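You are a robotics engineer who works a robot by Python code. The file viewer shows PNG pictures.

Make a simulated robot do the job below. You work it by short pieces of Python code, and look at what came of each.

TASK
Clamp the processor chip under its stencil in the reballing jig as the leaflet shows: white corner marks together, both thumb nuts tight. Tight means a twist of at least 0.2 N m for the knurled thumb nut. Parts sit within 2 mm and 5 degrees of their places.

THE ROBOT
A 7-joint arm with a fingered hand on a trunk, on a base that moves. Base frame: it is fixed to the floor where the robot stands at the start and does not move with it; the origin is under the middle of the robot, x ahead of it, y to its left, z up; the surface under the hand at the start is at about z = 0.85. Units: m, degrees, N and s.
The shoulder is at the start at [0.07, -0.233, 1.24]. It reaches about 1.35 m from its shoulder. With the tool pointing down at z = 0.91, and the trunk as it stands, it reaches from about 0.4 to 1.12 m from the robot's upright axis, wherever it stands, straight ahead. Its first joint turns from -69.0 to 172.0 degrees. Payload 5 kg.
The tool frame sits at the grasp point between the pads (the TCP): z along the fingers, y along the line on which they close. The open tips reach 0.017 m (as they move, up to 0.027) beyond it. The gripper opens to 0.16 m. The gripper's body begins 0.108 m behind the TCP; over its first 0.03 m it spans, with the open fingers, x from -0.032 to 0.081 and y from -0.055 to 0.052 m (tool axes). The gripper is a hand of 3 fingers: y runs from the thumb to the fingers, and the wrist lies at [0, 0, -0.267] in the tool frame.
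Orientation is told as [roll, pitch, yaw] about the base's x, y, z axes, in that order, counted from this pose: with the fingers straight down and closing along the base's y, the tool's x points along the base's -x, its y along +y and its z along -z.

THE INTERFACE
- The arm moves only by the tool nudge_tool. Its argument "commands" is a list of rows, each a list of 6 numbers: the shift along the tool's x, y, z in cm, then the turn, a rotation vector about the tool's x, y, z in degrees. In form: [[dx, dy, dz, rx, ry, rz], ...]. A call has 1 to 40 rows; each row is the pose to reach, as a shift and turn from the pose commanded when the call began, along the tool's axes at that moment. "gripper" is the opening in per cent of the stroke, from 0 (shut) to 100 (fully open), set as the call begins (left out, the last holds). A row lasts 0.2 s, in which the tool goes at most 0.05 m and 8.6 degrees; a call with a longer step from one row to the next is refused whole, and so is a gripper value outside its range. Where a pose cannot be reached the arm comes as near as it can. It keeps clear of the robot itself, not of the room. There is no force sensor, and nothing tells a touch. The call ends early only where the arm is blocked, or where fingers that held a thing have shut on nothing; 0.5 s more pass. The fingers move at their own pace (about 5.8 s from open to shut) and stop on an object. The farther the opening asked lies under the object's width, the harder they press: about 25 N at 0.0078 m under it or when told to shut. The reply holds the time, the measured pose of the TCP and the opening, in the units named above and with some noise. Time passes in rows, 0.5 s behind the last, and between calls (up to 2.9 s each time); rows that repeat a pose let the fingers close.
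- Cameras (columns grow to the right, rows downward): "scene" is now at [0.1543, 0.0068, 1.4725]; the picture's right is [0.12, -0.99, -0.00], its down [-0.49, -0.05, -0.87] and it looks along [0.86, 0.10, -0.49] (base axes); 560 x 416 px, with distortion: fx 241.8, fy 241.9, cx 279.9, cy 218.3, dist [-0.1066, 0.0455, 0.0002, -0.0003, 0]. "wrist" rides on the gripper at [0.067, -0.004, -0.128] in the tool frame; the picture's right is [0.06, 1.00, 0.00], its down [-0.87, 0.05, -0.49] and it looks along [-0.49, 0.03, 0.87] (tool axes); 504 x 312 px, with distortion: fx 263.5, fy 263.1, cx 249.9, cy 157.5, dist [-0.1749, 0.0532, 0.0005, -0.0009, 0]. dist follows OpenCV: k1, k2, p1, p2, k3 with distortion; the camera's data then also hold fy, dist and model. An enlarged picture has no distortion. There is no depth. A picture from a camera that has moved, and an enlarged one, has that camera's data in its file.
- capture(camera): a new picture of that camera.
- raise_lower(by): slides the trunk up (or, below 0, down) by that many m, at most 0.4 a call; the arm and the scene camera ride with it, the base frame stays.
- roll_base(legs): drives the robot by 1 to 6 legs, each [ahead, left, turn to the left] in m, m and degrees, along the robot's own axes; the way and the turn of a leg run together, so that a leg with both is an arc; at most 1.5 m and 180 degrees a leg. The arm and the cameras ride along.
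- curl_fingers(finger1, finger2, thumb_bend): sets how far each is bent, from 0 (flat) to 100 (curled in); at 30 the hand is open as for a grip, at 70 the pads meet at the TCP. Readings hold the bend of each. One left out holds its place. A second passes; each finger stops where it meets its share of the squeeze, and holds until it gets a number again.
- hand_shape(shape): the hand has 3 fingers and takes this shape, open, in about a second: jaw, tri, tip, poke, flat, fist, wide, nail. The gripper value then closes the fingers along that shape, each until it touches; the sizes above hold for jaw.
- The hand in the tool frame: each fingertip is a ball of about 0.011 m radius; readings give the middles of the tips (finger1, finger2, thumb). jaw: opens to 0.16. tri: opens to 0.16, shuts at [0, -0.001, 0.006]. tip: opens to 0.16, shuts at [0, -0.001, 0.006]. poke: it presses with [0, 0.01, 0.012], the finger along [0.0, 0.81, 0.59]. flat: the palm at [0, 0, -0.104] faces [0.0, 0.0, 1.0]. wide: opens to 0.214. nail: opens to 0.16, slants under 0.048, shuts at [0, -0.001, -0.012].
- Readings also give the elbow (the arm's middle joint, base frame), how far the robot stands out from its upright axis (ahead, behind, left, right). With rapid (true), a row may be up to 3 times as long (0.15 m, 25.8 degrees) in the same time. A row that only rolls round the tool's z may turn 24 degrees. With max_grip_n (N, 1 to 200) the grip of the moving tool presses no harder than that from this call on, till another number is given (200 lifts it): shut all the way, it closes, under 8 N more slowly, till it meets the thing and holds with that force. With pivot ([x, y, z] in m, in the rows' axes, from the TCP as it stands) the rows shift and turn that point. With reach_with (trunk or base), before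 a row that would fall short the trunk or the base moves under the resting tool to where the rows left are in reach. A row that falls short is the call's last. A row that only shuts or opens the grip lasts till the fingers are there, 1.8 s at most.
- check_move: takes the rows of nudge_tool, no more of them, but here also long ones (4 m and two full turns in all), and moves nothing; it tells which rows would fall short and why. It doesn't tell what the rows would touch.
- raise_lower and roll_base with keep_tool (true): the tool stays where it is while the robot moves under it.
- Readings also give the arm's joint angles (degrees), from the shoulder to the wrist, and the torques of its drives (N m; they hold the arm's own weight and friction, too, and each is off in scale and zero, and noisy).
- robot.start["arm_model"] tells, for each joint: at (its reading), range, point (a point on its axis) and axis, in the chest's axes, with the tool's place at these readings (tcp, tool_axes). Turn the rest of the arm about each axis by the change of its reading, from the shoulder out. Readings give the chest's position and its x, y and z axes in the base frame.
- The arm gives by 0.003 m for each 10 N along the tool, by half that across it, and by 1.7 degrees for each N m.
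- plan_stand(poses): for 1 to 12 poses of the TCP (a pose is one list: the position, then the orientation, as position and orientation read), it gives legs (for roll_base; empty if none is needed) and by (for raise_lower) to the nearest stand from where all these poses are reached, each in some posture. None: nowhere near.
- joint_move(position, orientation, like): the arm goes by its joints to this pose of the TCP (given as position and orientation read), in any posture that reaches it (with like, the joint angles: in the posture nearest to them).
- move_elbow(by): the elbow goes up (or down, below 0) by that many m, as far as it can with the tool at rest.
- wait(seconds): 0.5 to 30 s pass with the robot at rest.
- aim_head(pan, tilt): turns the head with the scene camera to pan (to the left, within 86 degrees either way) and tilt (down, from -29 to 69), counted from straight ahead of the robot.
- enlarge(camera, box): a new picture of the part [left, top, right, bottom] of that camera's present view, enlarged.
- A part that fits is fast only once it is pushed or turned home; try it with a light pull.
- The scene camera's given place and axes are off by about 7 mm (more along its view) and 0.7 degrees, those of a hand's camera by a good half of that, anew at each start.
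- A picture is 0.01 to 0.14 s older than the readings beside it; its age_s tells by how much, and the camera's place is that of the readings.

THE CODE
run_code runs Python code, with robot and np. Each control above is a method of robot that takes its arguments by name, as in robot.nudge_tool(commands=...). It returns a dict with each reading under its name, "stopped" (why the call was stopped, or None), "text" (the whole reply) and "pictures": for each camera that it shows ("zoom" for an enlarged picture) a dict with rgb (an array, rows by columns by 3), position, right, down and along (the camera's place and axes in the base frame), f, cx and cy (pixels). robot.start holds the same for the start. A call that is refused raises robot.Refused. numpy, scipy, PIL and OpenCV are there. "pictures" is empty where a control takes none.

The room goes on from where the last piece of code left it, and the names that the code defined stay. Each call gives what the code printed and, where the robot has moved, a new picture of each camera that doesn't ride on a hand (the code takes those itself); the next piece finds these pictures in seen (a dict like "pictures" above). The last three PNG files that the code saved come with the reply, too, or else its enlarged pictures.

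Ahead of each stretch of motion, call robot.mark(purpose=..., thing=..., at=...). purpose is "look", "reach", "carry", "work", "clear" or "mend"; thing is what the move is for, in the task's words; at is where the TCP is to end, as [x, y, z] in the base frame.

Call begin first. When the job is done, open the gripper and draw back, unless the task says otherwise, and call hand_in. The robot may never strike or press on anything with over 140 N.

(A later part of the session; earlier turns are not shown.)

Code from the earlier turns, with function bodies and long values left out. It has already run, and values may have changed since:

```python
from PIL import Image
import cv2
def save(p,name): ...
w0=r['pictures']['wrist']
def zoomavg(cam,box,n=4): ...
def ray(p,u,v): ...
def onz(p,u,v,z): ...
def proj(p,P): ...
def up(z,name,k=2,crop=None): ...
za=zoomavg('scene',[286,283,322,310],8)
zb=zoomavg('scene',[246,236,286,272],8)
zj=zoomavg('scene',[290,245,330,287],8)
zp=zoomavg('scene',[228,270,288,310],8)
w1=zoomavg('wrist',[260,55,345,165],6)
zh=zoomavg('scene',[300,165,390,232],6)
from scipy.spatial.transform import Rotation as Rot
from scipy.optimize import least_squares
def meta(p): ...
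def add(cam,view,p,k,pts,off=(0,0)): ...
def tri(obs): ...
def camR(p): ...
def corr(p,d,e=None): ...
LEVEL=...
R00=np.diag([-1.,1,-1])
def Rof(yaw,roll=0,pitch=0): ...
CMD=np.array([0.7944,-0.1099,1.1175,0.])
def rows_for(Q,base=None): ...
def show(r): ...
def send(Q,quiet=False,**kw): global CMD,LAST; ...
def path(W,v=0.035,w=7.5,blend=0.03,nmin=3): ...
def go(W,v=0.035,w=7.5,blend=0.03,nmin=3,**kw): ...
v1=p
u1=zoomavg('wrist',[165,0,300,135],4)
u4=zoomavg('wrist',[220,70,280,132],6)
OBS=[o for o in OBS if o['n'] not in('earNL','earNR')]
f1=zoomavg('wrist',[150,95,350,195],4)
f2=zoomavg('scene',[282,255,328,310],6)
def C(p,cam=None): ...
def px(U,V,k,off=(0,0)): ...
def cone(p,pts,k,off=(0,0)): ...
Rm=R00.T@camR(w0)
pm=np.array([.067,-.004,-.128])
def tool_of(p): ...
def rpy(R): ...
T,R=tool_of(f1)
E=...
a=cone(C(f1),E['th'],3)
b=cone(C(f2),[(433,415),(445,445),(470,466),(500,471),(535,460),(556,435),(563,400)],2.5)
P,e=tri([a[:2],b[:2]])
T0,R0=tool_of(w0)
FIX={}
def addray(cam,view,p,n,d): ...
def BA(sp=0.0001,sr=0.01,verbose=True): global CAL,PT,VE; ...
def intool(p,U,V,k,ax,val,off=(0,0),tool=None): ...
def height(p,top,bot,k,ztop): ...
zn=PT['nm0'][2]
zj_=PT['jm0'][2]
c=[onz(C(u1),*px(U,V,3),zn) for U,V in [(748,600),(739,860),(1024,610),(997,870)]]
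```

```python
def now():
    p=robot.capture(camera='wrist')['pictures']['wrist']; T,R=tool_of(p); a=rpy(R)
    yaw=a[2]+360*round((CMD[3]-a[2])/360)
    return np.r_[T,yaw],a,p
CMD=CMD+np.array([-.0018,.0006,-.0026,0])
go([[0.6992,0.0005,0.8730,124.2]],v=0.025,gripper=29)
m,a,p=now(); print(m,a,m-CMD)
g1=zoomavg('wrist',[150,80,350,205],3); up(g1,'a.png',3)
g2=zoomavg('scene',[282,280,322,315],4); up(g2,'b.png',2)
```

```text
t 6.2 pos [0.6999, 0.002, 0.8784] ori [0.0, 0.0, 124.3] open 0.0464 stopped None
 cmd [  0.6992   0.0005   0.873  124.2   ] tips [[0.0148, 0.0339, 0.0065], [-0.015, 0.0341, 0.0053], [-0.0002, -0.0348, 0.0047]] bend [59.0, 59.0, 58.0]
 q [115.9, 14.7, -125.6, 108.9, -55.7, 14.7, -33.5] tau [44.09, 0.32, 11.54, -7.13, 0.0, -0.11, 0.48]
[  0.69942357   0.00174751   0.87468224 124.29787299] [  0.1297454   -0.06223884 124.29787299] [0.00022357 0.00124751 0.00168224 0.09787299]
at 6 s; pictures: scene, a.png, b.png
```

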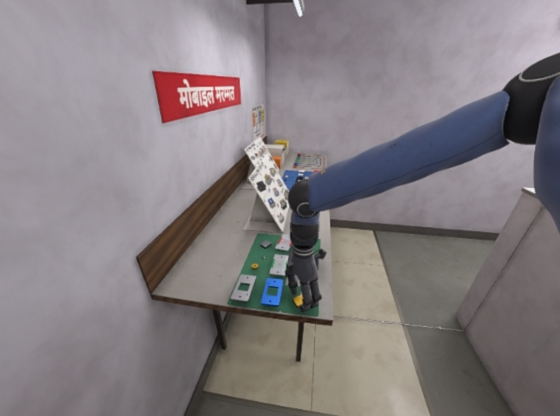

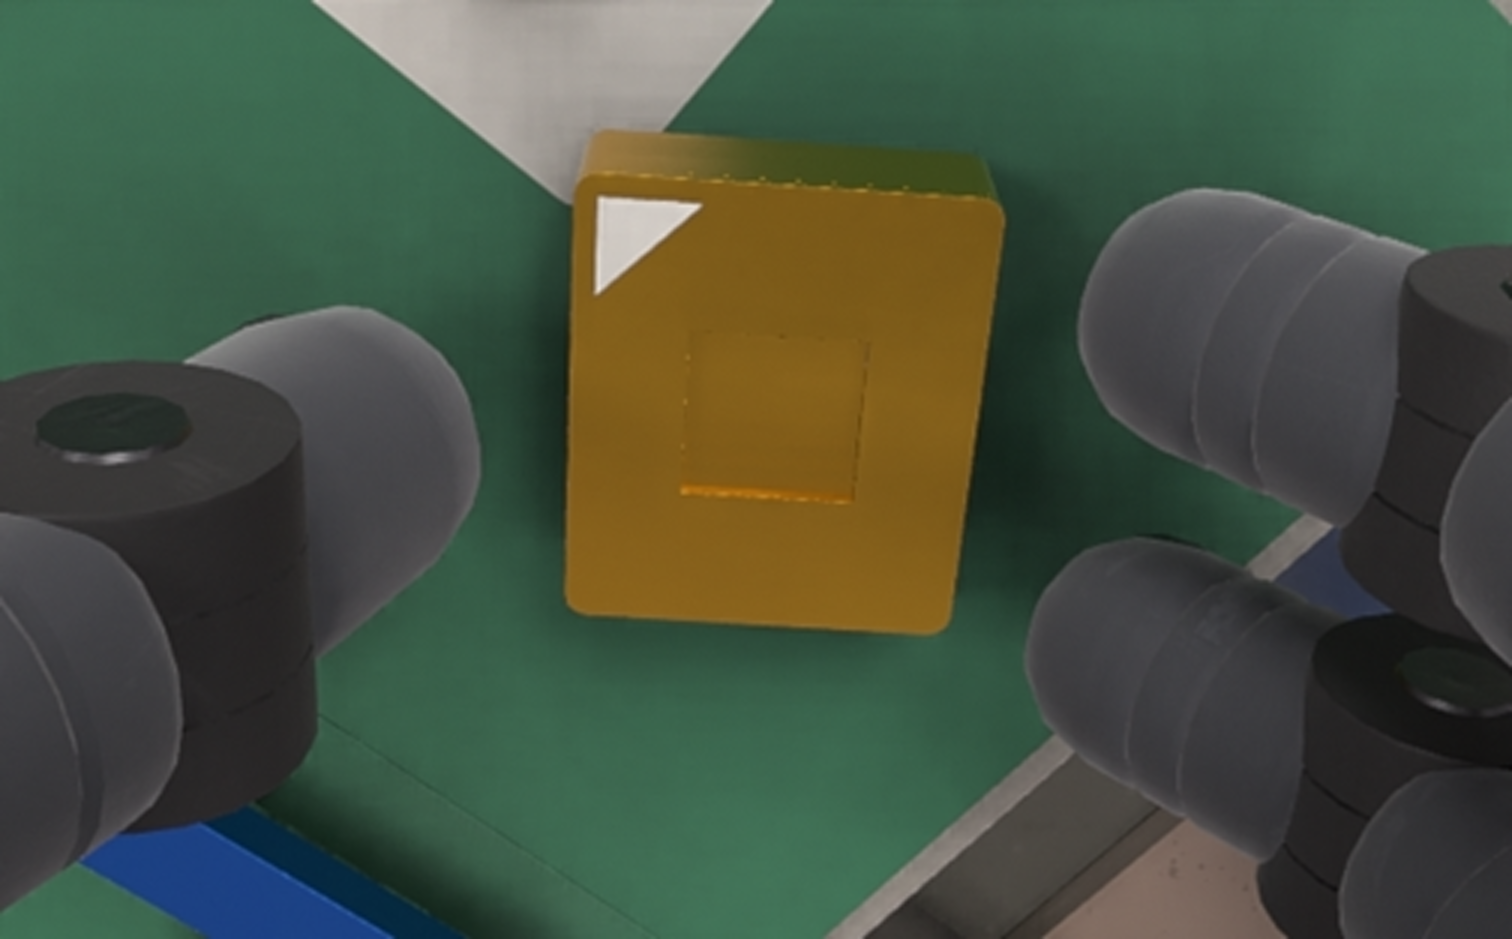

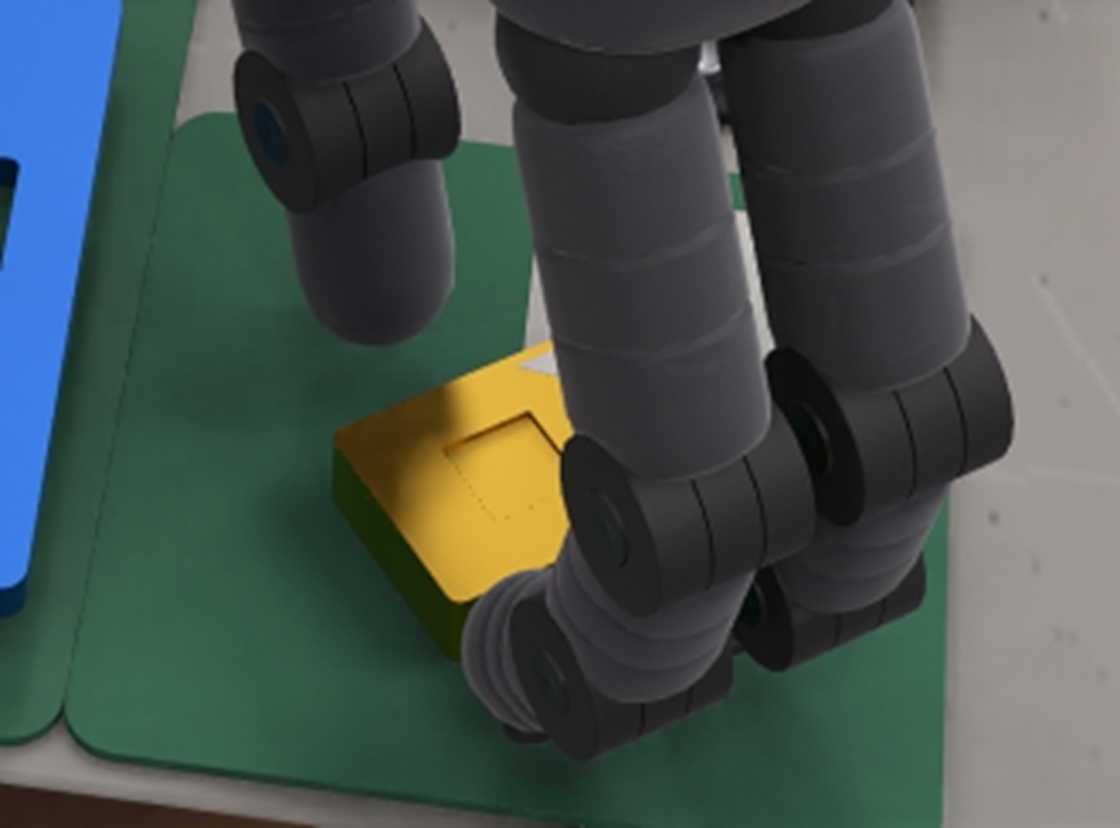

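```python
m,a,p=now(); print(m,a,m-CMD, tool_of(g1)[0])
g1=zoomavg('wrist',[150,80,350,205],3); up(g1,'a.png',3)
for n in ('nm0','nm1','nm2','np0','np1','np3'): print(n,(proj(C(g1),PT[n])[0]+.5)*3-.5)
T,R=tool_of(g1)
for t in [(.015,.034,.006),(-.015,.034,.006),(0,-.035,.005)]: print((proj(C(g1),T+R@np.array(t))[0]+.5)*3-.5)
```

```text
[  0.69942357   0.00174751   0.87468224 124.29787299] [  0.1297454   -0.06223884 124.29787299] [0.00022357 0.00124751 0.00168224 0.09787299] [0.69942357 0.00174751 0.87468224]
nm0 [600.81802282 217.75420644]
nm1 [705.58363831 227.87586902]
nm2 [597.79288206 316.13980629]
np0 [692.23876077 353.06652122]
np1 [871.5135669  364.43850713]
np3 [683.8058776  512.39898899]
[1210.49481962  325.83565743]
[1146.81760713  653.41003019]
[327.09795075 453.17231879]
at 6 s; pictures: a.png
```

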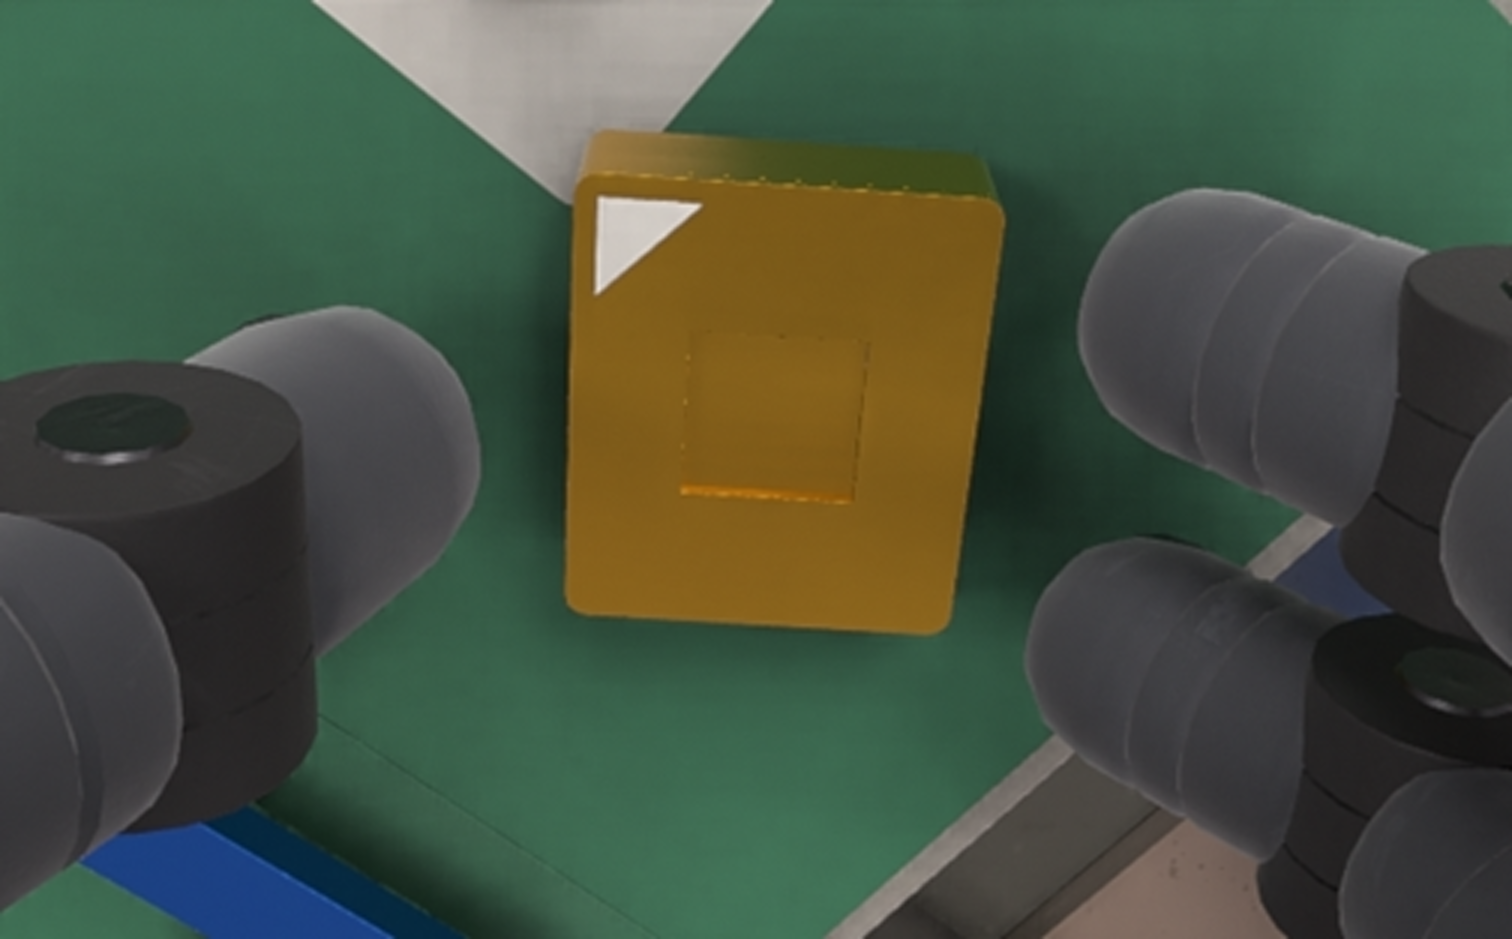

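```python
from scipy.ndimage import map_coordinates, gaussian_filter
def seg(a,b,n=12):
    a,b=np.array(a,float),np.array(b,float); t=np.linspace(0,1,n)[:,None]
    return np.c_[a+(b-a)*t,np.tile((b-a)/np.linalg.norm(b-a),(n,1))]
def circ(c,r,n=20,a0=0,a1=360):
    t=np.radians(np.linspace(a0,a1,n,endpoint=(a1-a0<360)))
    return np.c_[c[0]+r*np.cos(t),c[1]+r*np.sin(t),np.full(n,c[2]),-np.sin(t),np.cos(t),0*t]
def rect(hx,hy,z=0,m=2.5,n=12,sides='FNLR'):
    d=dict(F=((hx,-hy+m,z),(hx,hy-m,z)),N=((-hx,-hy+m,z),(-hx,hy-m,z)),L=((-hx+m,hy,z),(hx-m,hy,z)),R=((-hx+m,-hy,z),(hx-m,-hy,z)))
    return np.vstack([seg(*d[s],n) for s in sides])
def trimark(x,y,L,z=0,n=8):
    a,b,c=np.array([x,y,z],float),np.array([x+L,y,z],float),np.array([x,y+L,z],float)
    return np.vstack([seg(p+(q-p)*.15,q+(p-q)*.15,n) for p,q in((a,b),(b,c),(c,a))])
def Rp(q): return Rot.from_euler('xyz',[q[4],q[5],q[3]],degrees=True).as_matrix()
def place(M,q):
    R=Rp(q); return (M[:,:3]@R.T+np.array(q[:3]))/1000,M[:,3:]@R.T
def efit(pics,model,q0,free,win=(8,4,2.5,2),name=None,k=3,minG=2.5,quiet=False):
    """q = x,y,z (mm), yaw,roll,pitch, shape...; model(q,i) gives edge samples for picture i"""
    q=np.array(q0,float); free=list(free); cs=[p if p.get('done') else C(p) for p in pics]
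    ims=[gaussian_filter(np.asarray(p['rgb'],float),(.6,.6,0)) for p in pics]
    for w in win:
        dat=[]
        for i,(c,im) in enumerate(zip(cs,ims)):
            P,D=place(model(q,i),q); uv=proj(c,P); t=proj(c,P+D*1e-4)-uv; t/=np.linalg.norm(t,axis=1)[:,None]; nn=np.c_[-t[:,1],t[:,0]]
            s=np.arange(-w-1,w+1.01,.2); prof=0
            for a in (-1,0,1):
                X=uv[:,None]+nn[:,None]*s[None,:,None]+a*t[:,None]
                prof=prof+np.stack([map_coordinates(im[...,ch],[X[...,1],X[...,0]],order=1,mode='nearest') for ch in range(3)],-1)/3
            g=np.linalg.norm(gaussian_filter(prof,(0,2.5,0),order=(0,1,0),mode='nearest'),axis=2)/.2
            loc=np.zeros_like(g,bool); loc[:,1:-1]=(g[:,1:-1]>=g[:,2:])&(g[:,1:-1]>=g[:,:-2]); loc&=abs(s)<=w
            sc=g*loc*np.exp(-.5*(s/w)**2); j=sc.argmax(1).clip(1,len(s)-2); ii=np.arange(len(j))
            a,b,cc=g[ii,j-1],g[ii,j],g[ii,j+1]; off=s[j]+.2*np.clip((a-cc)/(2*(a-2*b+cc)-1e-9),-1,1)
            ok=(sc[ii,j]>minG)&(uv[:,0]>3)&(uv[:,1]>3)&(uv[:,0]<im.shape[1]-4)&(uv[:,1]<im.shape[0]-4)
            dat.append((uv+nn*off[:,None],nn,ok))
        def res(x):
            qq=q.copy(); qq[free]=x
            return np.concatenate([((proj(c,place(model(qq,i),qq)[0])-e)*nn).sum(1)[ok] for i,(c,(e,nn,ok)) in enumerate(zip(cs,dat))])
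        s_=least_squares(res,q[free],loss='cauchy',f_scale=max(w/6,.3)); q[free]=s_.x
    r=s_.fun; inl=abs(r)<1
    sd=np.sqrt(np.diag(np.linalg.pinv(s_.jac.T@s_.jac)))*r[inl].std()
    if not quiet: print('fit',q.round(2),'sd',sd.round(2),'inl %d/%d rms %.2f'%(inl.sum(),len(r),r[inl].std()))
    if name:
        outs=[]
        for i,(c,p) in enumerate(zip(cs,pics)):
            im=cv2.resize(np.asarray(p['rgb']).clip(0,255).astype('uint8'),None,fx=k,fy=k,interpolation=cv2.INTER_CUBIC)
            uv=proj(c,place(model(q,i),q)[0]); e,nn,ok=dat[i]; good=ok&(abs(((uv-e)*nn).sum(1))<1)
            for (u,v),g_ in zip(uv,good): cv2.circle(im,(int(round((u+.5)*k-.5)),int(round((v+.5)*k-.5))),2,(0,255,255) if g_ else (255,0,255),-1)
            outs.append(im)
        W=max(o.shape[1] for o in outs); Image.fromarray(np.vstack([np.pad(o,((0,0),(0,W-o.shape[1]),(0,0))) for o in outs])).save(name)
    return q
def m_nest(q,i): return np.vstack([rect(q[6],q[7]),trimark(-q[8],-q[9],q[10])])
qn=efit([u4,za],m_nest,[699,.5,864,124,0,0,20,17,18.3,15.2,8.3],[0,1,2,3,6,7,8,9,10],name='a.png',k=2)
qn2=efit([g1],m_nest,qn,[0,1,2,3],win=(12,8,4,2),name='b.png',k=2)
qn3=efit([u4],m_nest,qn,[0,1,2,3])
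qn3=efit([g1],m_nest,qn2,[0,1,2,3,4,5])
qn3=efit([g2],m_nest,qn,[0,1]); print(meta(g2))
```

```text
fit [698.87   0.52 864.01 123.93   0.     0.    19.98  17.02  18.14  15.1    8.25] sd [0.01 0.01 0.02 0.04 0.01 0.01 0.02 0.02 0.03] inl 134/144 rms 0.25
fit [700.05  -0.54 862.94 124.1    0.     0.    19.98  17.02  18.14  15.1    8.25] sd [0.03 0.04 0.1  0.07] inl 72/72 rms 0.31
fit [698.87   0.48 864.02 123.92   0.     0.    19.98  17.02  18.14  15.1    8.25] sd [0.01 0.02 0.06 0.03] inl 65/72 rms 0.21
fit [700.1   -0.67 863.13 124.08  -1.16  -0.14  19.98  17.02  18.14  15.1    8.25] sd [0.03 0.05 0.12 0.06 0.33 0.16] inl 72/72 rms 0.25
fit [699.     0.67 864.01 123.93   0.     0.    19.98  17.02  18.14  15.1    8.25] sd [0.03 0.03] inl 40/45 rms 0.28
{'position': array([0.1542, 0.0079, 1.4722]), 'right': array([ 0.1156, -0.9933, -0.0028]), 'down': array([-0.4917, -0.0548, -0.869 ]), 'along': array([ 0.863 ,  0.1019, -0.4948]), 'f': 2744.3, 'cx': 24.2, 'cy': -705.1, 'age_s': 0.032}
at 6 s; pictures: a.png, b.png
```

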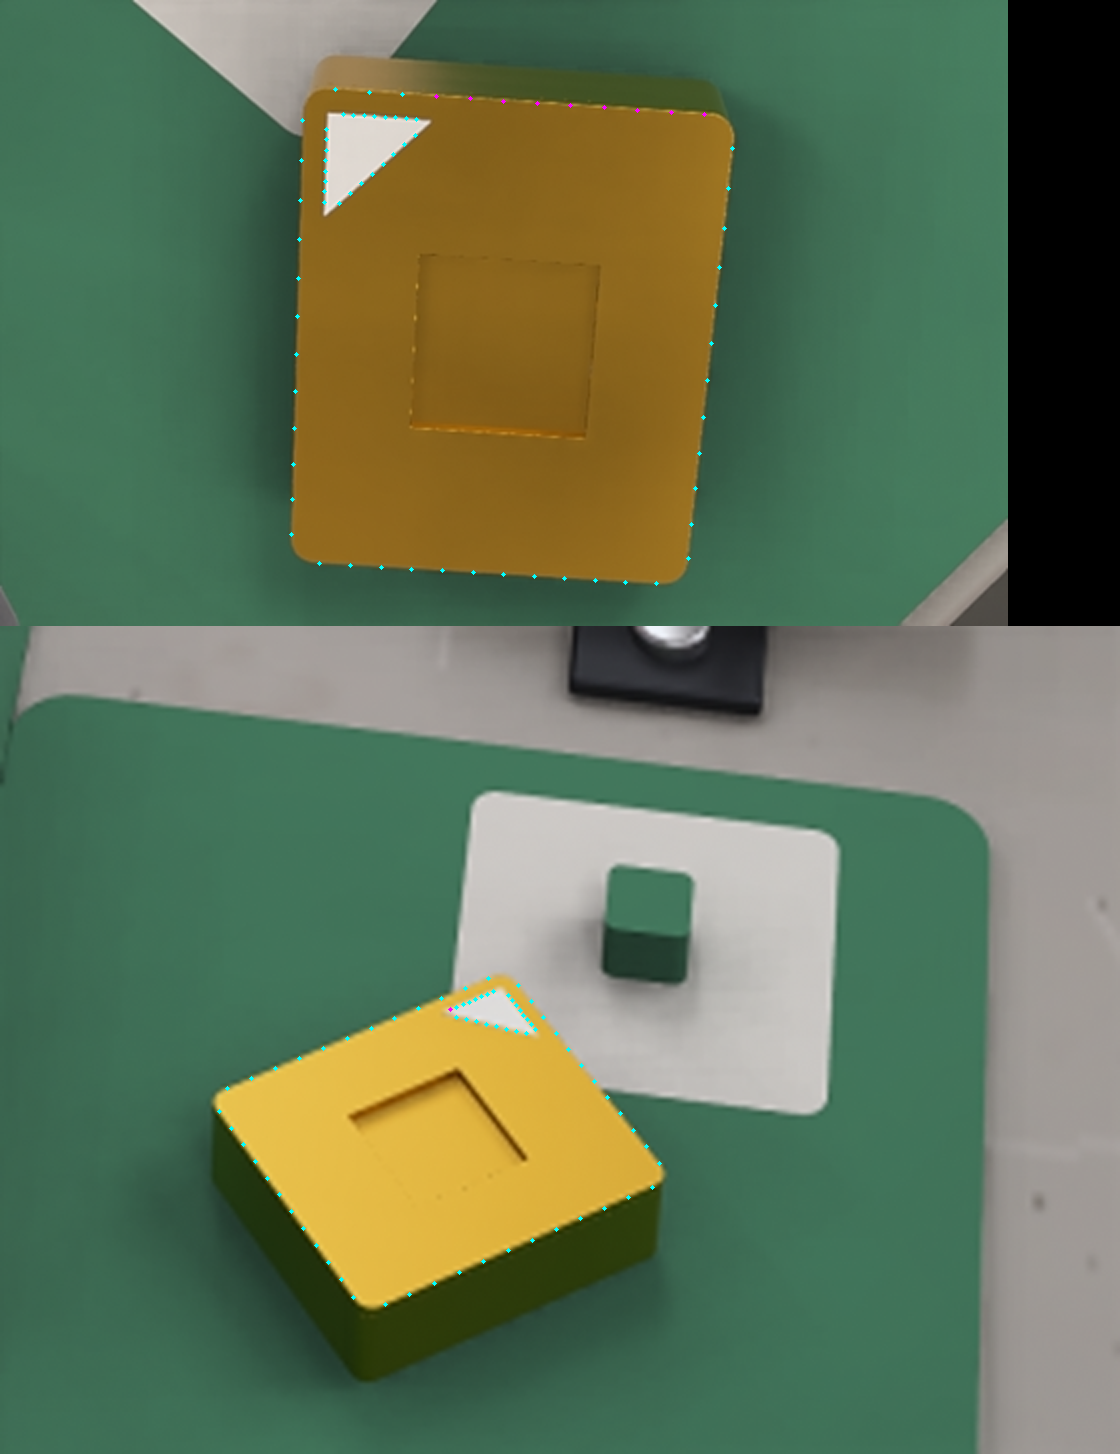

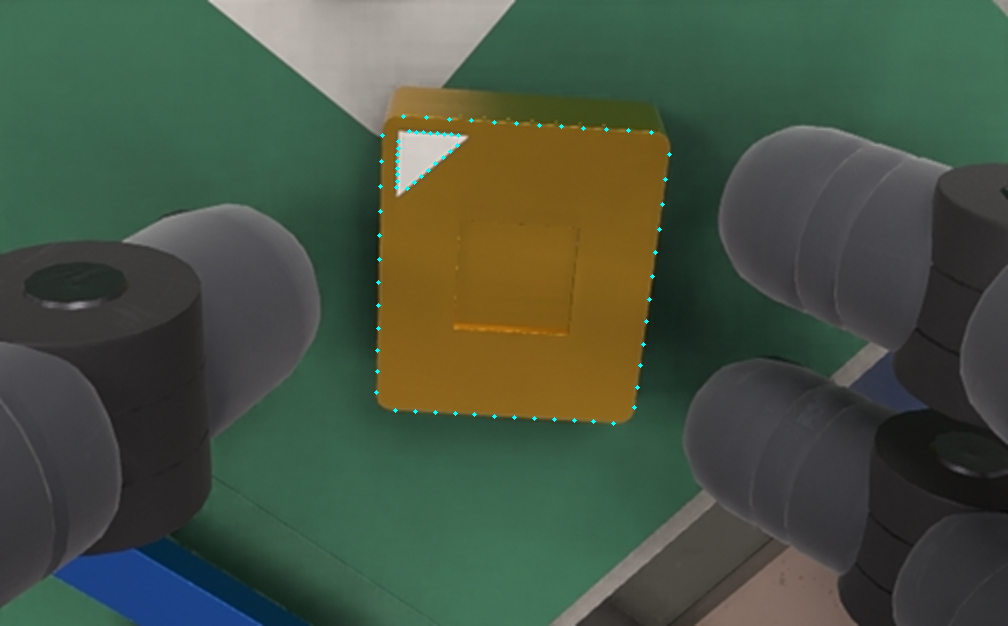

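```python
T,R=tool_of(g1); Tt=T+(qn[:3]-qn2[:3])/1000; print(Tt)
for x in (-.019,-.021,-.023): print(intool(g2,507,738,2,0,x,tool=(Tt,R)))
print('hub',intool(g2,549,685,2,0,-.0275,tool=(Tt,R)))
o,d,s=cone(C(g2),[(297,280),(310,313),(340,338),(378,346),(420,334),(445,305),(455,270)],2); o=R.T@(o-Tt); d=R.T@d; L=-o[0]/d[0]; print(o+L*d,L*s); L=(-.0345-o[1])/d[1]; print(o+L*d,L*s)
g3=zoomavg('scene',[294,300,316,316],6); up(g3,'a.png',2)
```

```text
[0.69823953 0.00280252 0.87575212]
[-0.019       0.03349628  0.02032733]
[-0.021       0.03628778  0.01616792]
[-0.023       0.03907929  0.01200852]
hub [-0.0275      0.0537194  -0.01636218]
[ 0.         -0.03352014  0.00290115] 0.011547848522373174
[ 0.00064274 -0.0345      0.0041215 ] 0.011571446242957042
at 6 s; pictures: a.png
```

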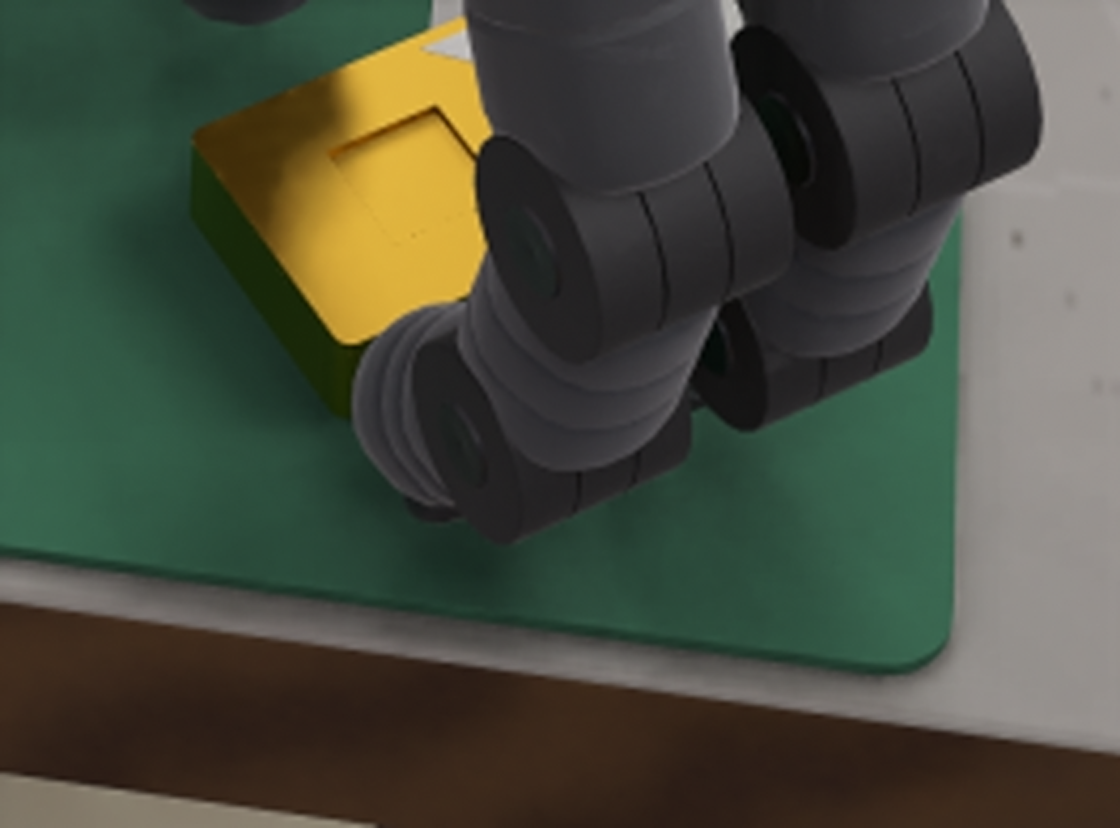

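```python
tg=CMD+np.array([.0006,-.0023,-.0032,-.2])
send([tg])
send([tg],gripper=0,max_grip_n=10)
m,a,p=now(); print(m,a,m-CMD)
g1=zoomavg('wrist',[150,90,350,215],3)
qn2=efit([g1],m_nest,qn,[0,1,2,3],win=(12,8,4,2),name='a.png',k=2)
qn3=efit([g1],m_nest,qn2,[0,1,2,3,4,5])
def rel(p,q):
    T,R=tool_of(p); return R.T@(q[:3]/1000-T)*1000, R.T@Rp(q)
print(rel(g1,qn3)[0])
```

```text
t 6.7 pos [0.7013, -0.0007, 0.8735] ori [0.0, 0.0, 124.3] open 0.0464 stopped None
 cmd [  0.6998  -0.0018   0.8698 124.    ] tips [[0.0148, 0.0339, 0.0065], [-0.015, 0.0341, 0.0053], [-0.0002, -0.0348, 0.0047]] bend [59.0, 59.0, 58.0]
 q [115.6, 14.8, -125.8, 108.7, -55.6, 14.6, -33.7] tau [45.18, 0.79, 11.9, -6.14, 0.09, -0.16, 0.38]
t 8.0 pos [0.7002, 0.0011, 0.8734] ori [0.0, 0.0, 124.3] open 0.0285 stopped None
 cmd [  0.6998  -0.0018   0.8698 124.    ] tips [[0.0141, 0.0249, 0.0064], [-0.0147, 0.025, 0.0066], [-0.0003, -0.0252, 0.0037]] bend [63.0, 63.0, 63.0]
 q [115.7, 14.8, -125.8, 108.7, -55.6, 14.6, -33.7] tau [44.0, 0.59, 11.47, -6.09, 0.06, -0.15, 0.47]
[  0.70009234   0.00076858   0.87235536 124.25663111] [ -0.04076607  -0.04970831 124.25663111] [0.00029234 0.00256858 0.00255536 0.25663111]
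fit [699.76   0.33 863.4  124.25   0.     0.    19.98  17.02  18.14  15.1    8.25] sd [0.04 0.05 0.12 0.1 ] inl 61/63 rms 0.32
fit [699.83   0.22 863.64 124.1   -0.96   0.04  19.98  17.02  18.14  15.1    8.25] sd [0.05 0.08 0.21 0.1  0.44 0.22] inl 61/63 rms 0.28
[0.31549216 0.53340092 8.71162296]
at 8 s; pictures: scene, a.png
```

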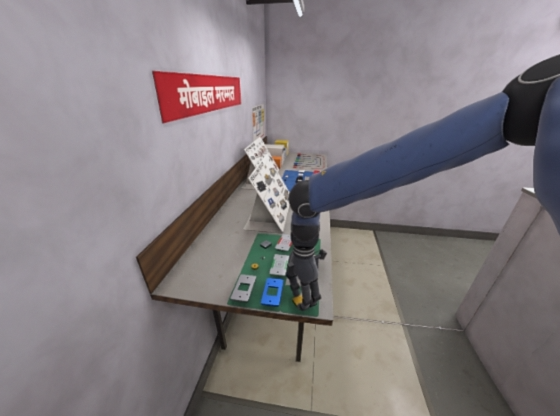

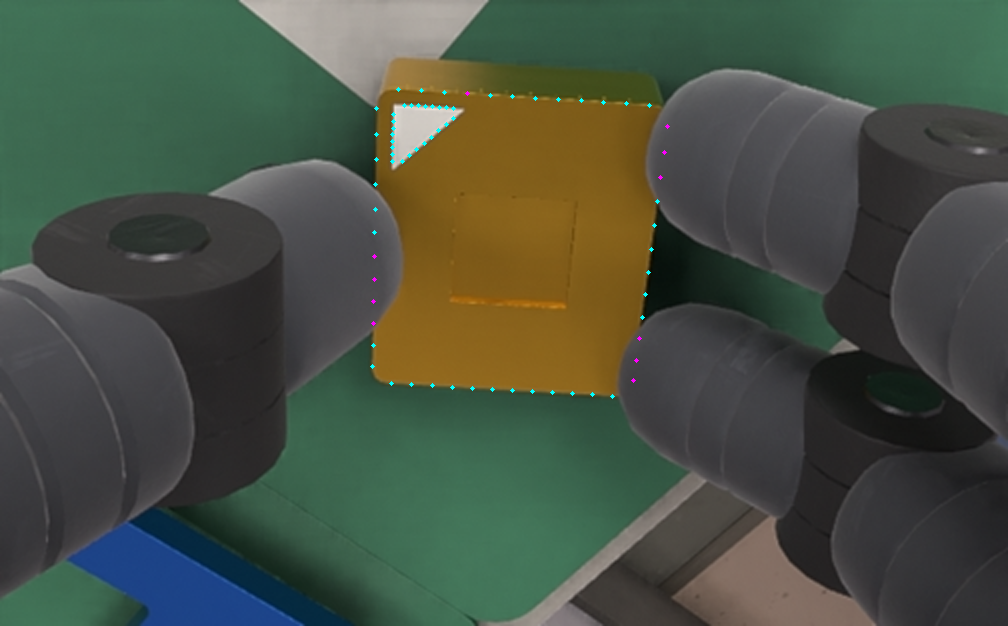

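```python
def m_jig(q,i): return np.vstack([rect(q[6],q[7],m=6,n=20),rect(q[8],q[9]),trimark(-q[10],-q[11],q[12])])
c=(PT['studN']+PT['studF'])/2*1000
for U,V in [(490,825),(812,862)]: print(Rp([0,0,0,-2.85,0,0]).T@(onz(C(w1),*px(U,V,3),.87)*1000-c))
qj=efit([w1,zj],m_jig,[c[0],c[1],870,-2.85,0,0,60,32,20.5,17.5,29,25.7,8.3],[0,1,2,3,6,7,8,9,10,11,12],win=(5,3,2,2),name='a.png',k=2)
for n in ('studN','studF','pin'): print(n,Rp(qj).T@(PT[n]*1000-qj[:3]))
```

```text
[ 61.16459621 -33.16648351 -25.91279133]
[ 62.09618505  33.02140914 -25.91279133]
fit [865.43 -29.55 869.74  -2.89   0.     0.    62.01  33.01  20.51  17.55  29.08  25.66   8.7 ] sd [0.04 0.02 0.04 0.04 0.03 0.03 0.04 0.04 0.07 0.05 0.1 ] inl 289/294 rms 0.28
studN [-45.06482252   0.02417744  26.17872237]
studF [44.76786266  0.0043013  26.17495908]
pin [31.02846557 19.9456708  14.15390586]
at 8 s; pictures: a.png
```

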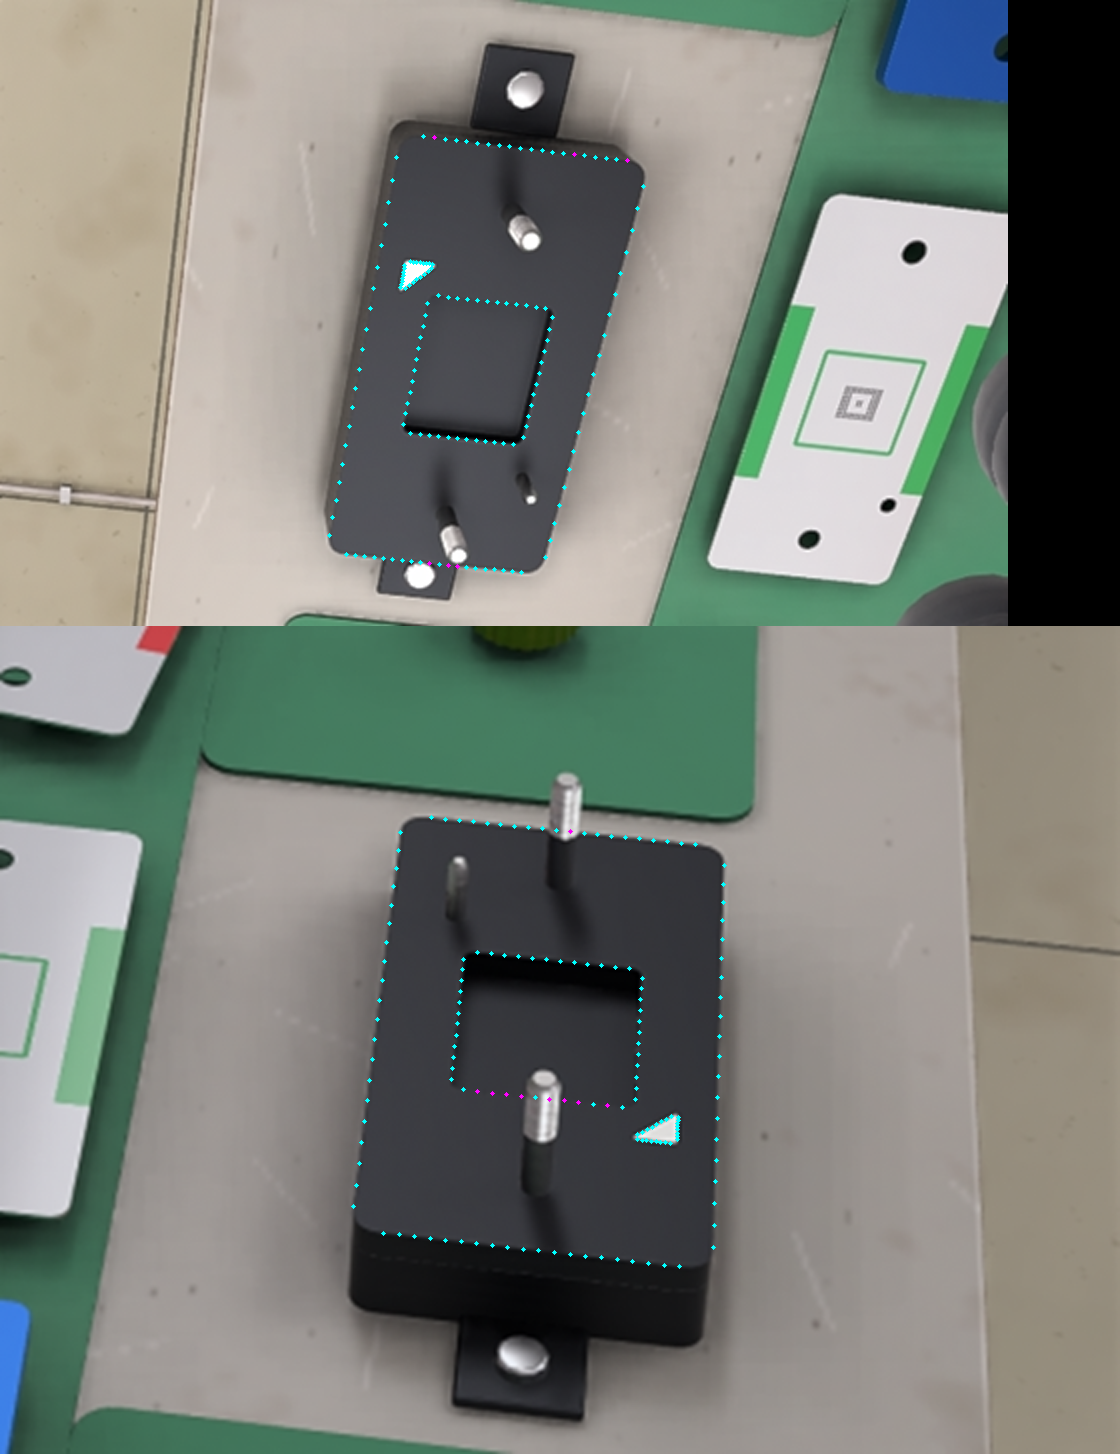

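```python
robot.mark(purpose='carry',thing='gold chip nest',at=[0.8654,-0.0296,0.888])
go([CMD+[0,0,.016,0]],v=.012,nmin=2)
g1=zoomavg('wrist',[150,90,350,215],2)
qn3=efit([g1],m_nest,np.r_[qn3[:3]+[0,0,14],qn3[3:]],[0,1,2,3,4,5],win=(16,10,6,3,2),name='a.png',k=2)
t=rel(g1,qn3)[0]; print(t)
if abs(t[2]-8.7)<1.5 and abs(qn3[4])<6:
    go([[.715,-.004,.94,110],[.8654,-.0296,.94,-2.9],[.8654,-.0298,.896,-2.9]],w=8.3,blend=.03)
    m,a,p=now(); print(m,a,m-CMD); up(p,'b.png',3)
```

```text
t 9.1 pos [0.7013, -0.0006, 0.8895] ori [0.0, 0.0, 124.3] open 0.0121 stopped stopped in row 2: the held thing left the tool; the commanded pose is now the measured one
 cmd [  0.6998  -0.0018   0.8858 124.    ] tips [[0.0148, 0.0164, 0.0056], [-0.0146, 0.0159, 0.0067], [-0.0002, -0.0164, 0.0038]] bend [67.0, 67.0, 67.0]
 q [116.6, 15.2, -125.2, 108.9, -56.3, 15.6, -33.8] tau [44.53, -0.15, 11.69, -6.28, -0.01, -0.06, 0.48]
time: 9.1
position: [0.7013, -0.0006, 0.8895]
orientation: [0.0, 0.0, 124.3]
opening: 0.0121
shape: jaw
bend: [67.0, 67.0, 67.0]
fingertips: [[0.0148, 0.0164, 0.0056], [-0.0146, 0.0159, 0.0067], [-0.0002, -0.0164, 0.0038]]
joint angles: [116.6, 15.2, -125.2, 108.9, -56.3, 15.6, -33.8]
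joint torques: [44.53, -0.15, 11.69, -6.28, -0.01, -0.06, 0.48]
elbow: [0.5719, -0.3538, 1.4678]
joints allow a turn about the tool's z of: [210.0, -140.0]
trunk travel left (down, up): [-0.63, 0.31]
robot x, y, heading: [-0.0012, 0.0033, 0.1]
stands out: [0.769, 0.28, 0.28, 0.442]
chest position: [0.0052, -0.0026, 1.2393]
chest axes: [[1.0, 0.0, -0.0049], [0.0, 1.0, 0.0023], [0.0049, -0.0023, 1.0]]
head pan, tilt: [6.6, 29.4]
stopped in row 2: the held thing left the tool; the commanded pose is now the measured one
fit [701.74  -2.05 875.   120.77 -10.94   1.14  19.98  17.02  18.14  15.1    8.25] sd [0.17 0.25 0.65 0.18 0.89 0.69] inl 38/51 rms 0.45
[ 3.52426872  0.370098   13.37744622]
at 9 s; pictures: scene, a.png
```

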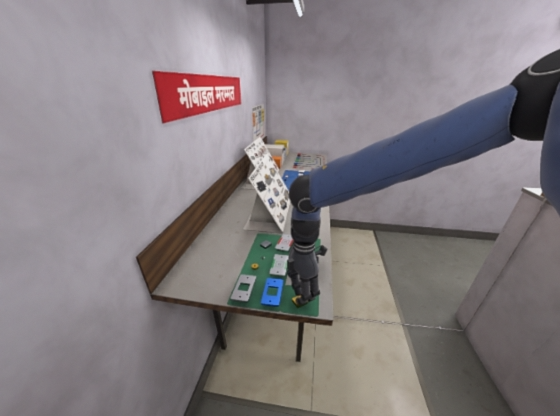

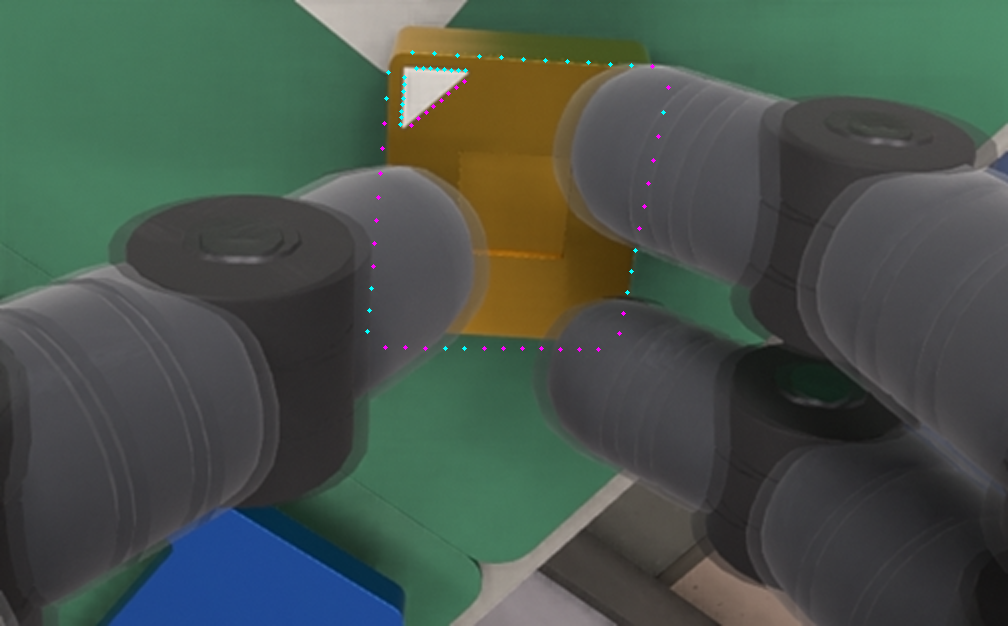

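```python
m,a,p=now(); print(m,a)
g1=zoomavg('wrist',[170,85,330,205],3); g3=zoomavg('scene',[286,285,320,314],4)
qn2=efit([g1],m_nest,np.r_[699.7,.3,863.4,qn[3:]],[0,1,2,3],win=(12,8,4,2),name='a.png',k=3)
qn3=efit([g3],m_nest,qn,[0,1,3],name='b.png',k=2)
```

```text
[  0.70010113   0.00104047   0.88837904 124.21721594] [  0.06959166  -0.14850693 124.21721594]
fit [699.56   0.82 864.53 123.92   0.     0.    19.98  17.02  18.14  15.1    8.25] sd [0.02 0.03 0.08 0.06] inl 43/49 rms 0.13
fit [698.85   0.75 864.01 124.04   0.     0.    19.98  17.02  18.14  15.1    8.25] sd [0.05 0.04 0.19] inl 29/34 rms 0.39
at 9 s; pictures: a.png, b.png
```

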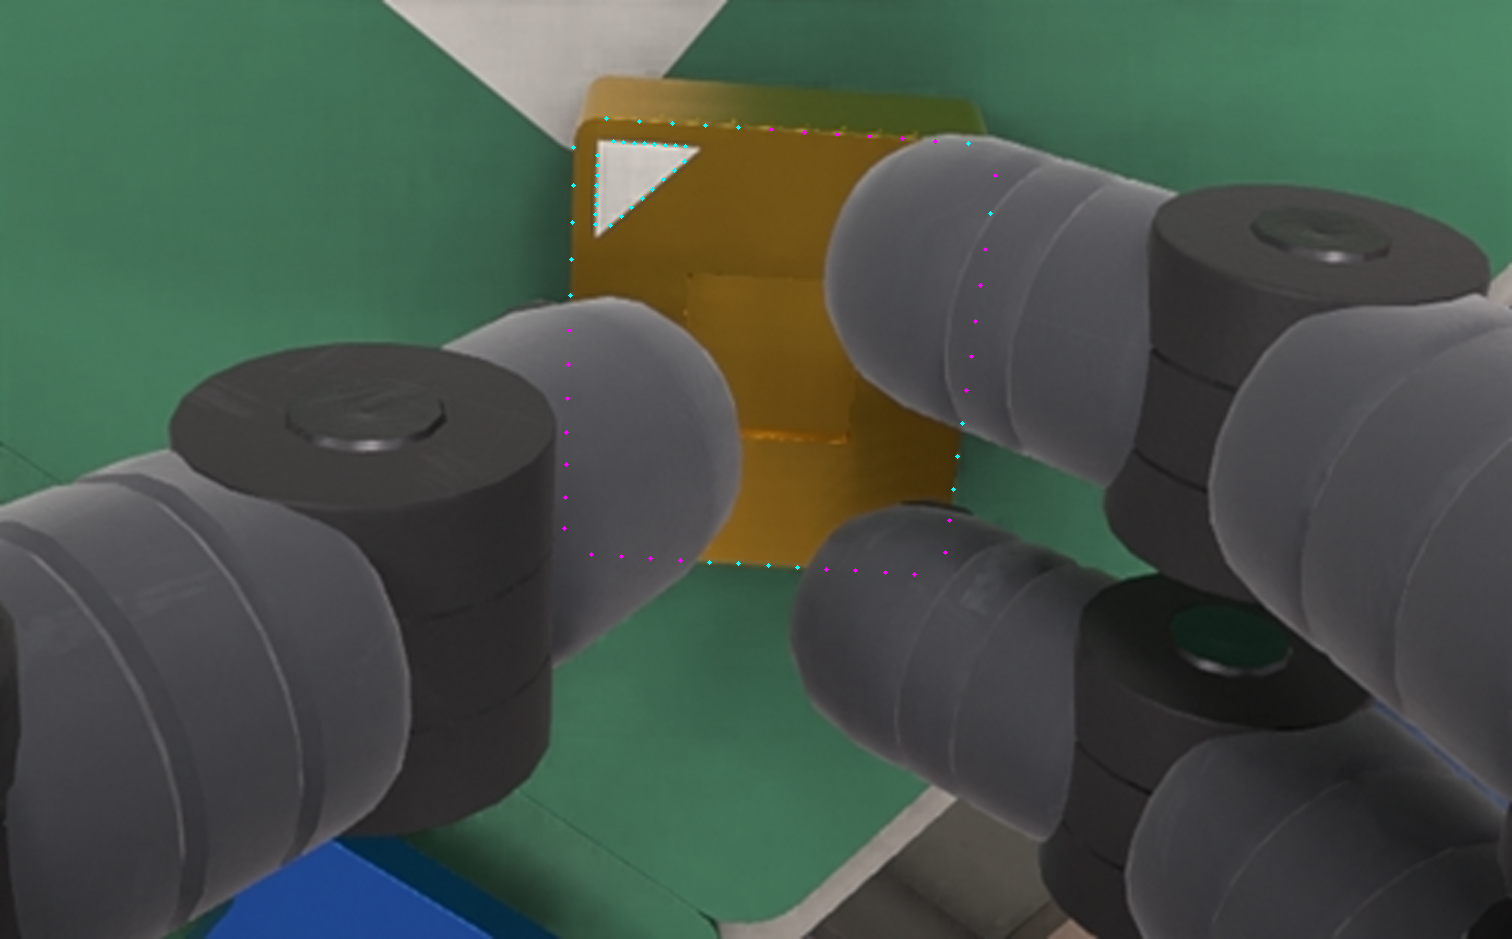

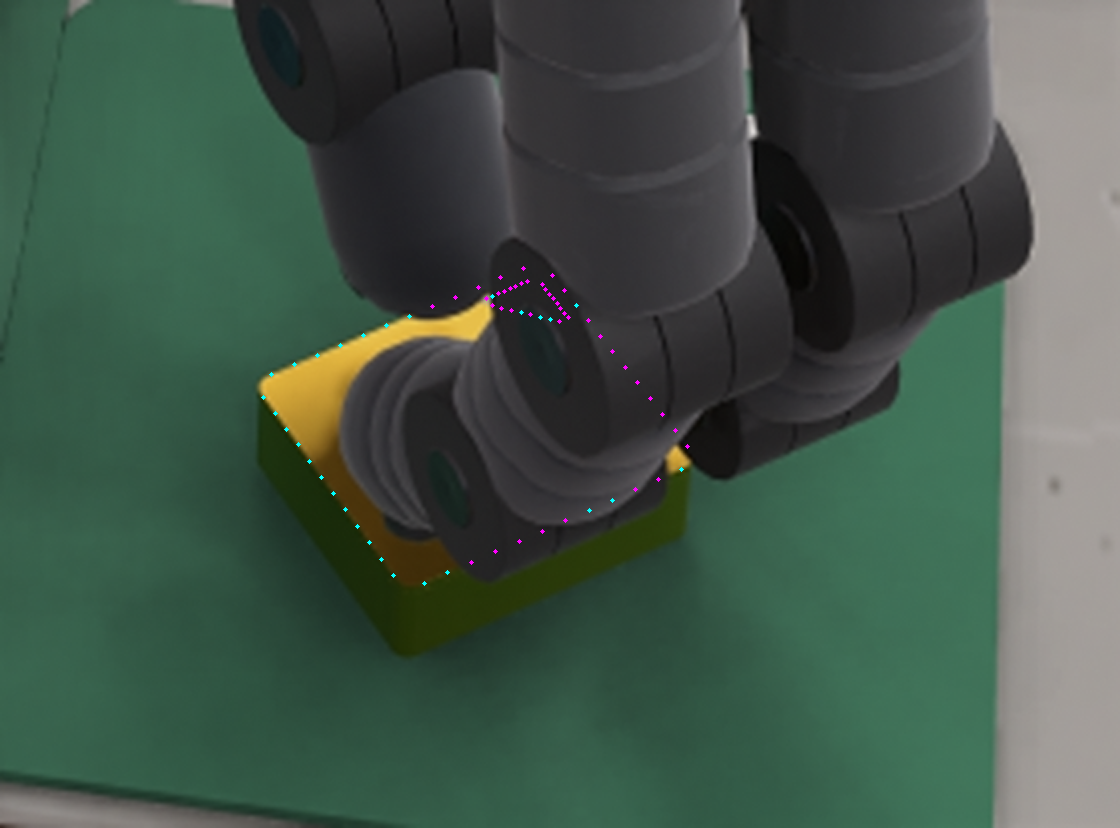

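```python
CMD=np.array([.6994,.0009,.8879,124.25])
robot.mark(purpose='mend',thing='gold chip nest',at=[0.699,0.0007,0.869])
Q=[CMD.copy()]+list(path([[.699,.0005,.8685,124.0]],v=.008))
send(Q,gripper=26)
def locate(model,qref,box,free=(0,1,2,3),name='a.png',win=(12,8,4,2),k=2,n=2):
    g=zoomavg('wrist',box,n); q=efit([g],model,qref,free,win=win,name=name,k=k)
    T,R=tool_of(g); Tt=T+(np.array(qref[:3])-q[:3])/1000; a=rpy(R)
    print('true tcp',Tt.round(4),'rpy',a.round(2),'true-cmd',((Tt-CMD[:3])*1000).round(1),'part in tool',rel(g,q)[0].round(2))
    return g,q,Tt
g,q,Tt=locate(m_nest,qn,[150,90,350,215])
```

```text
t 11.0 pos [0.7009, -0.0018, 0.8708] ori [0.1, 0.0, 124.3] open 0.0429 stopped None
 cmd [  0.699    0.0005   0.8685 124.    ] tips [[0.015, 0.0312, 0.006], [-0.0155, 0.0309, 0.006], [0.0003, -0.0329, 0.0045]] bend [60.0, 60.0, 59.0]
 q [115.2, 14.9, -125.6, 108.6, -55.9, 14.3, -33.9] tau [42.18, -0.77, 11.35, -5.67, 0.86, -0.15, 0.41]
fit [699.53   0.63 863.39 124.03   0.     0.    19.98  17.02  18.14  15.1    8.25] sd [0.03 0.04 0.08 0.06] inl 70/72 rms 0.27
true tcp [0.6994 0.0006 0.8696] rpy [  0.07  -0.1  124.14] true-cmd [0.4 0.1 1.1] part in tool [-0.21  0.45  5.63]
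at 11 s; pictures: scene, a.png
```

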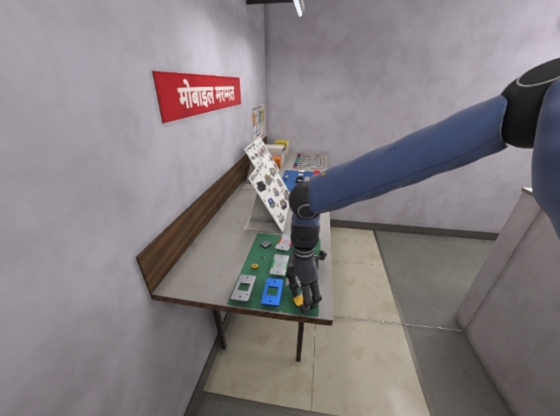

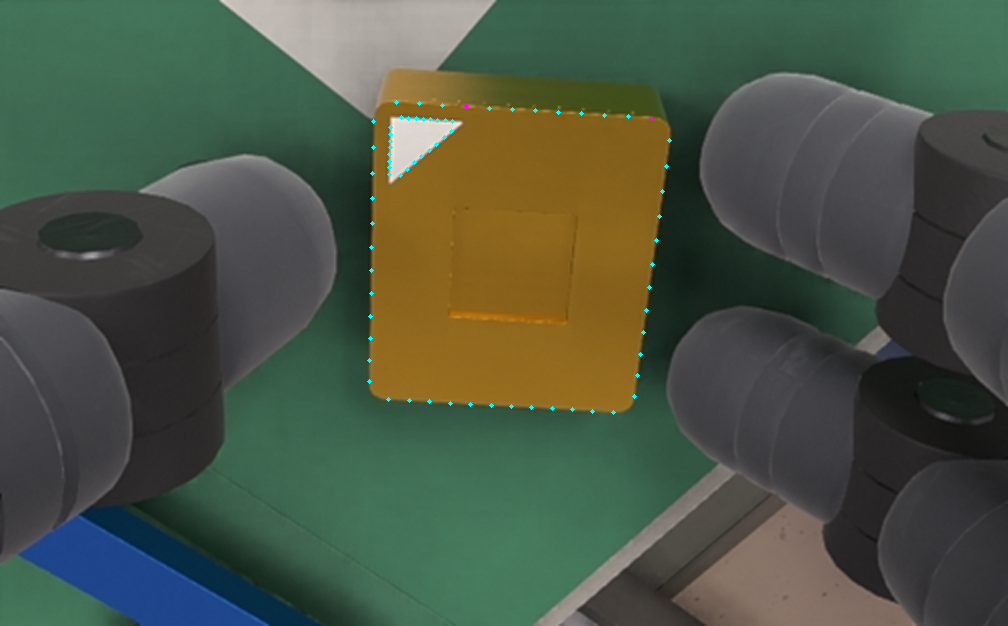

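```python
send([CMD.copy()],gripper=0,max_grip_n=10)
g,q,Tt=locate(m_nest,qn,[150,90,350,215])
```

```text
t 12.9 pos [0.701, -0.0018, 0.8705] ori [0.0, 0.1, 124.3] open 0.0315 stopped None
 cmd [  0.699    0.0005   0.8685 124.    ] tips [[0.0149, 0.0232, 0.0066], [-0.0151, 0.024, 0.0064], [0.0006, -0.027, 0.0038]] bend [63.0, 63.0, 62.0]
 q [115.2, 14.9, -125.6, 108.6, -55.9, 14.2, -33.9] tau [42.94, 0.56, 11.0, -5.88, 0.22, -0.29, 0.41]
fit [700.56   1.22 863.41 124.14   0.     0.    19.98  17.02  18.14  15.1    8.25] sd [0.03 0.06 0.11 0.1 ] inl 62/63 rms 0.32
true tcp [0.6984 0.     0.8693] rpy [  0.03  -0.08 124.14] true-cmd [-0.6 -0.5  0.8] part in tool [-0.17 -0.65  5.28]
at 13 s; pictures: scene, a.png
```

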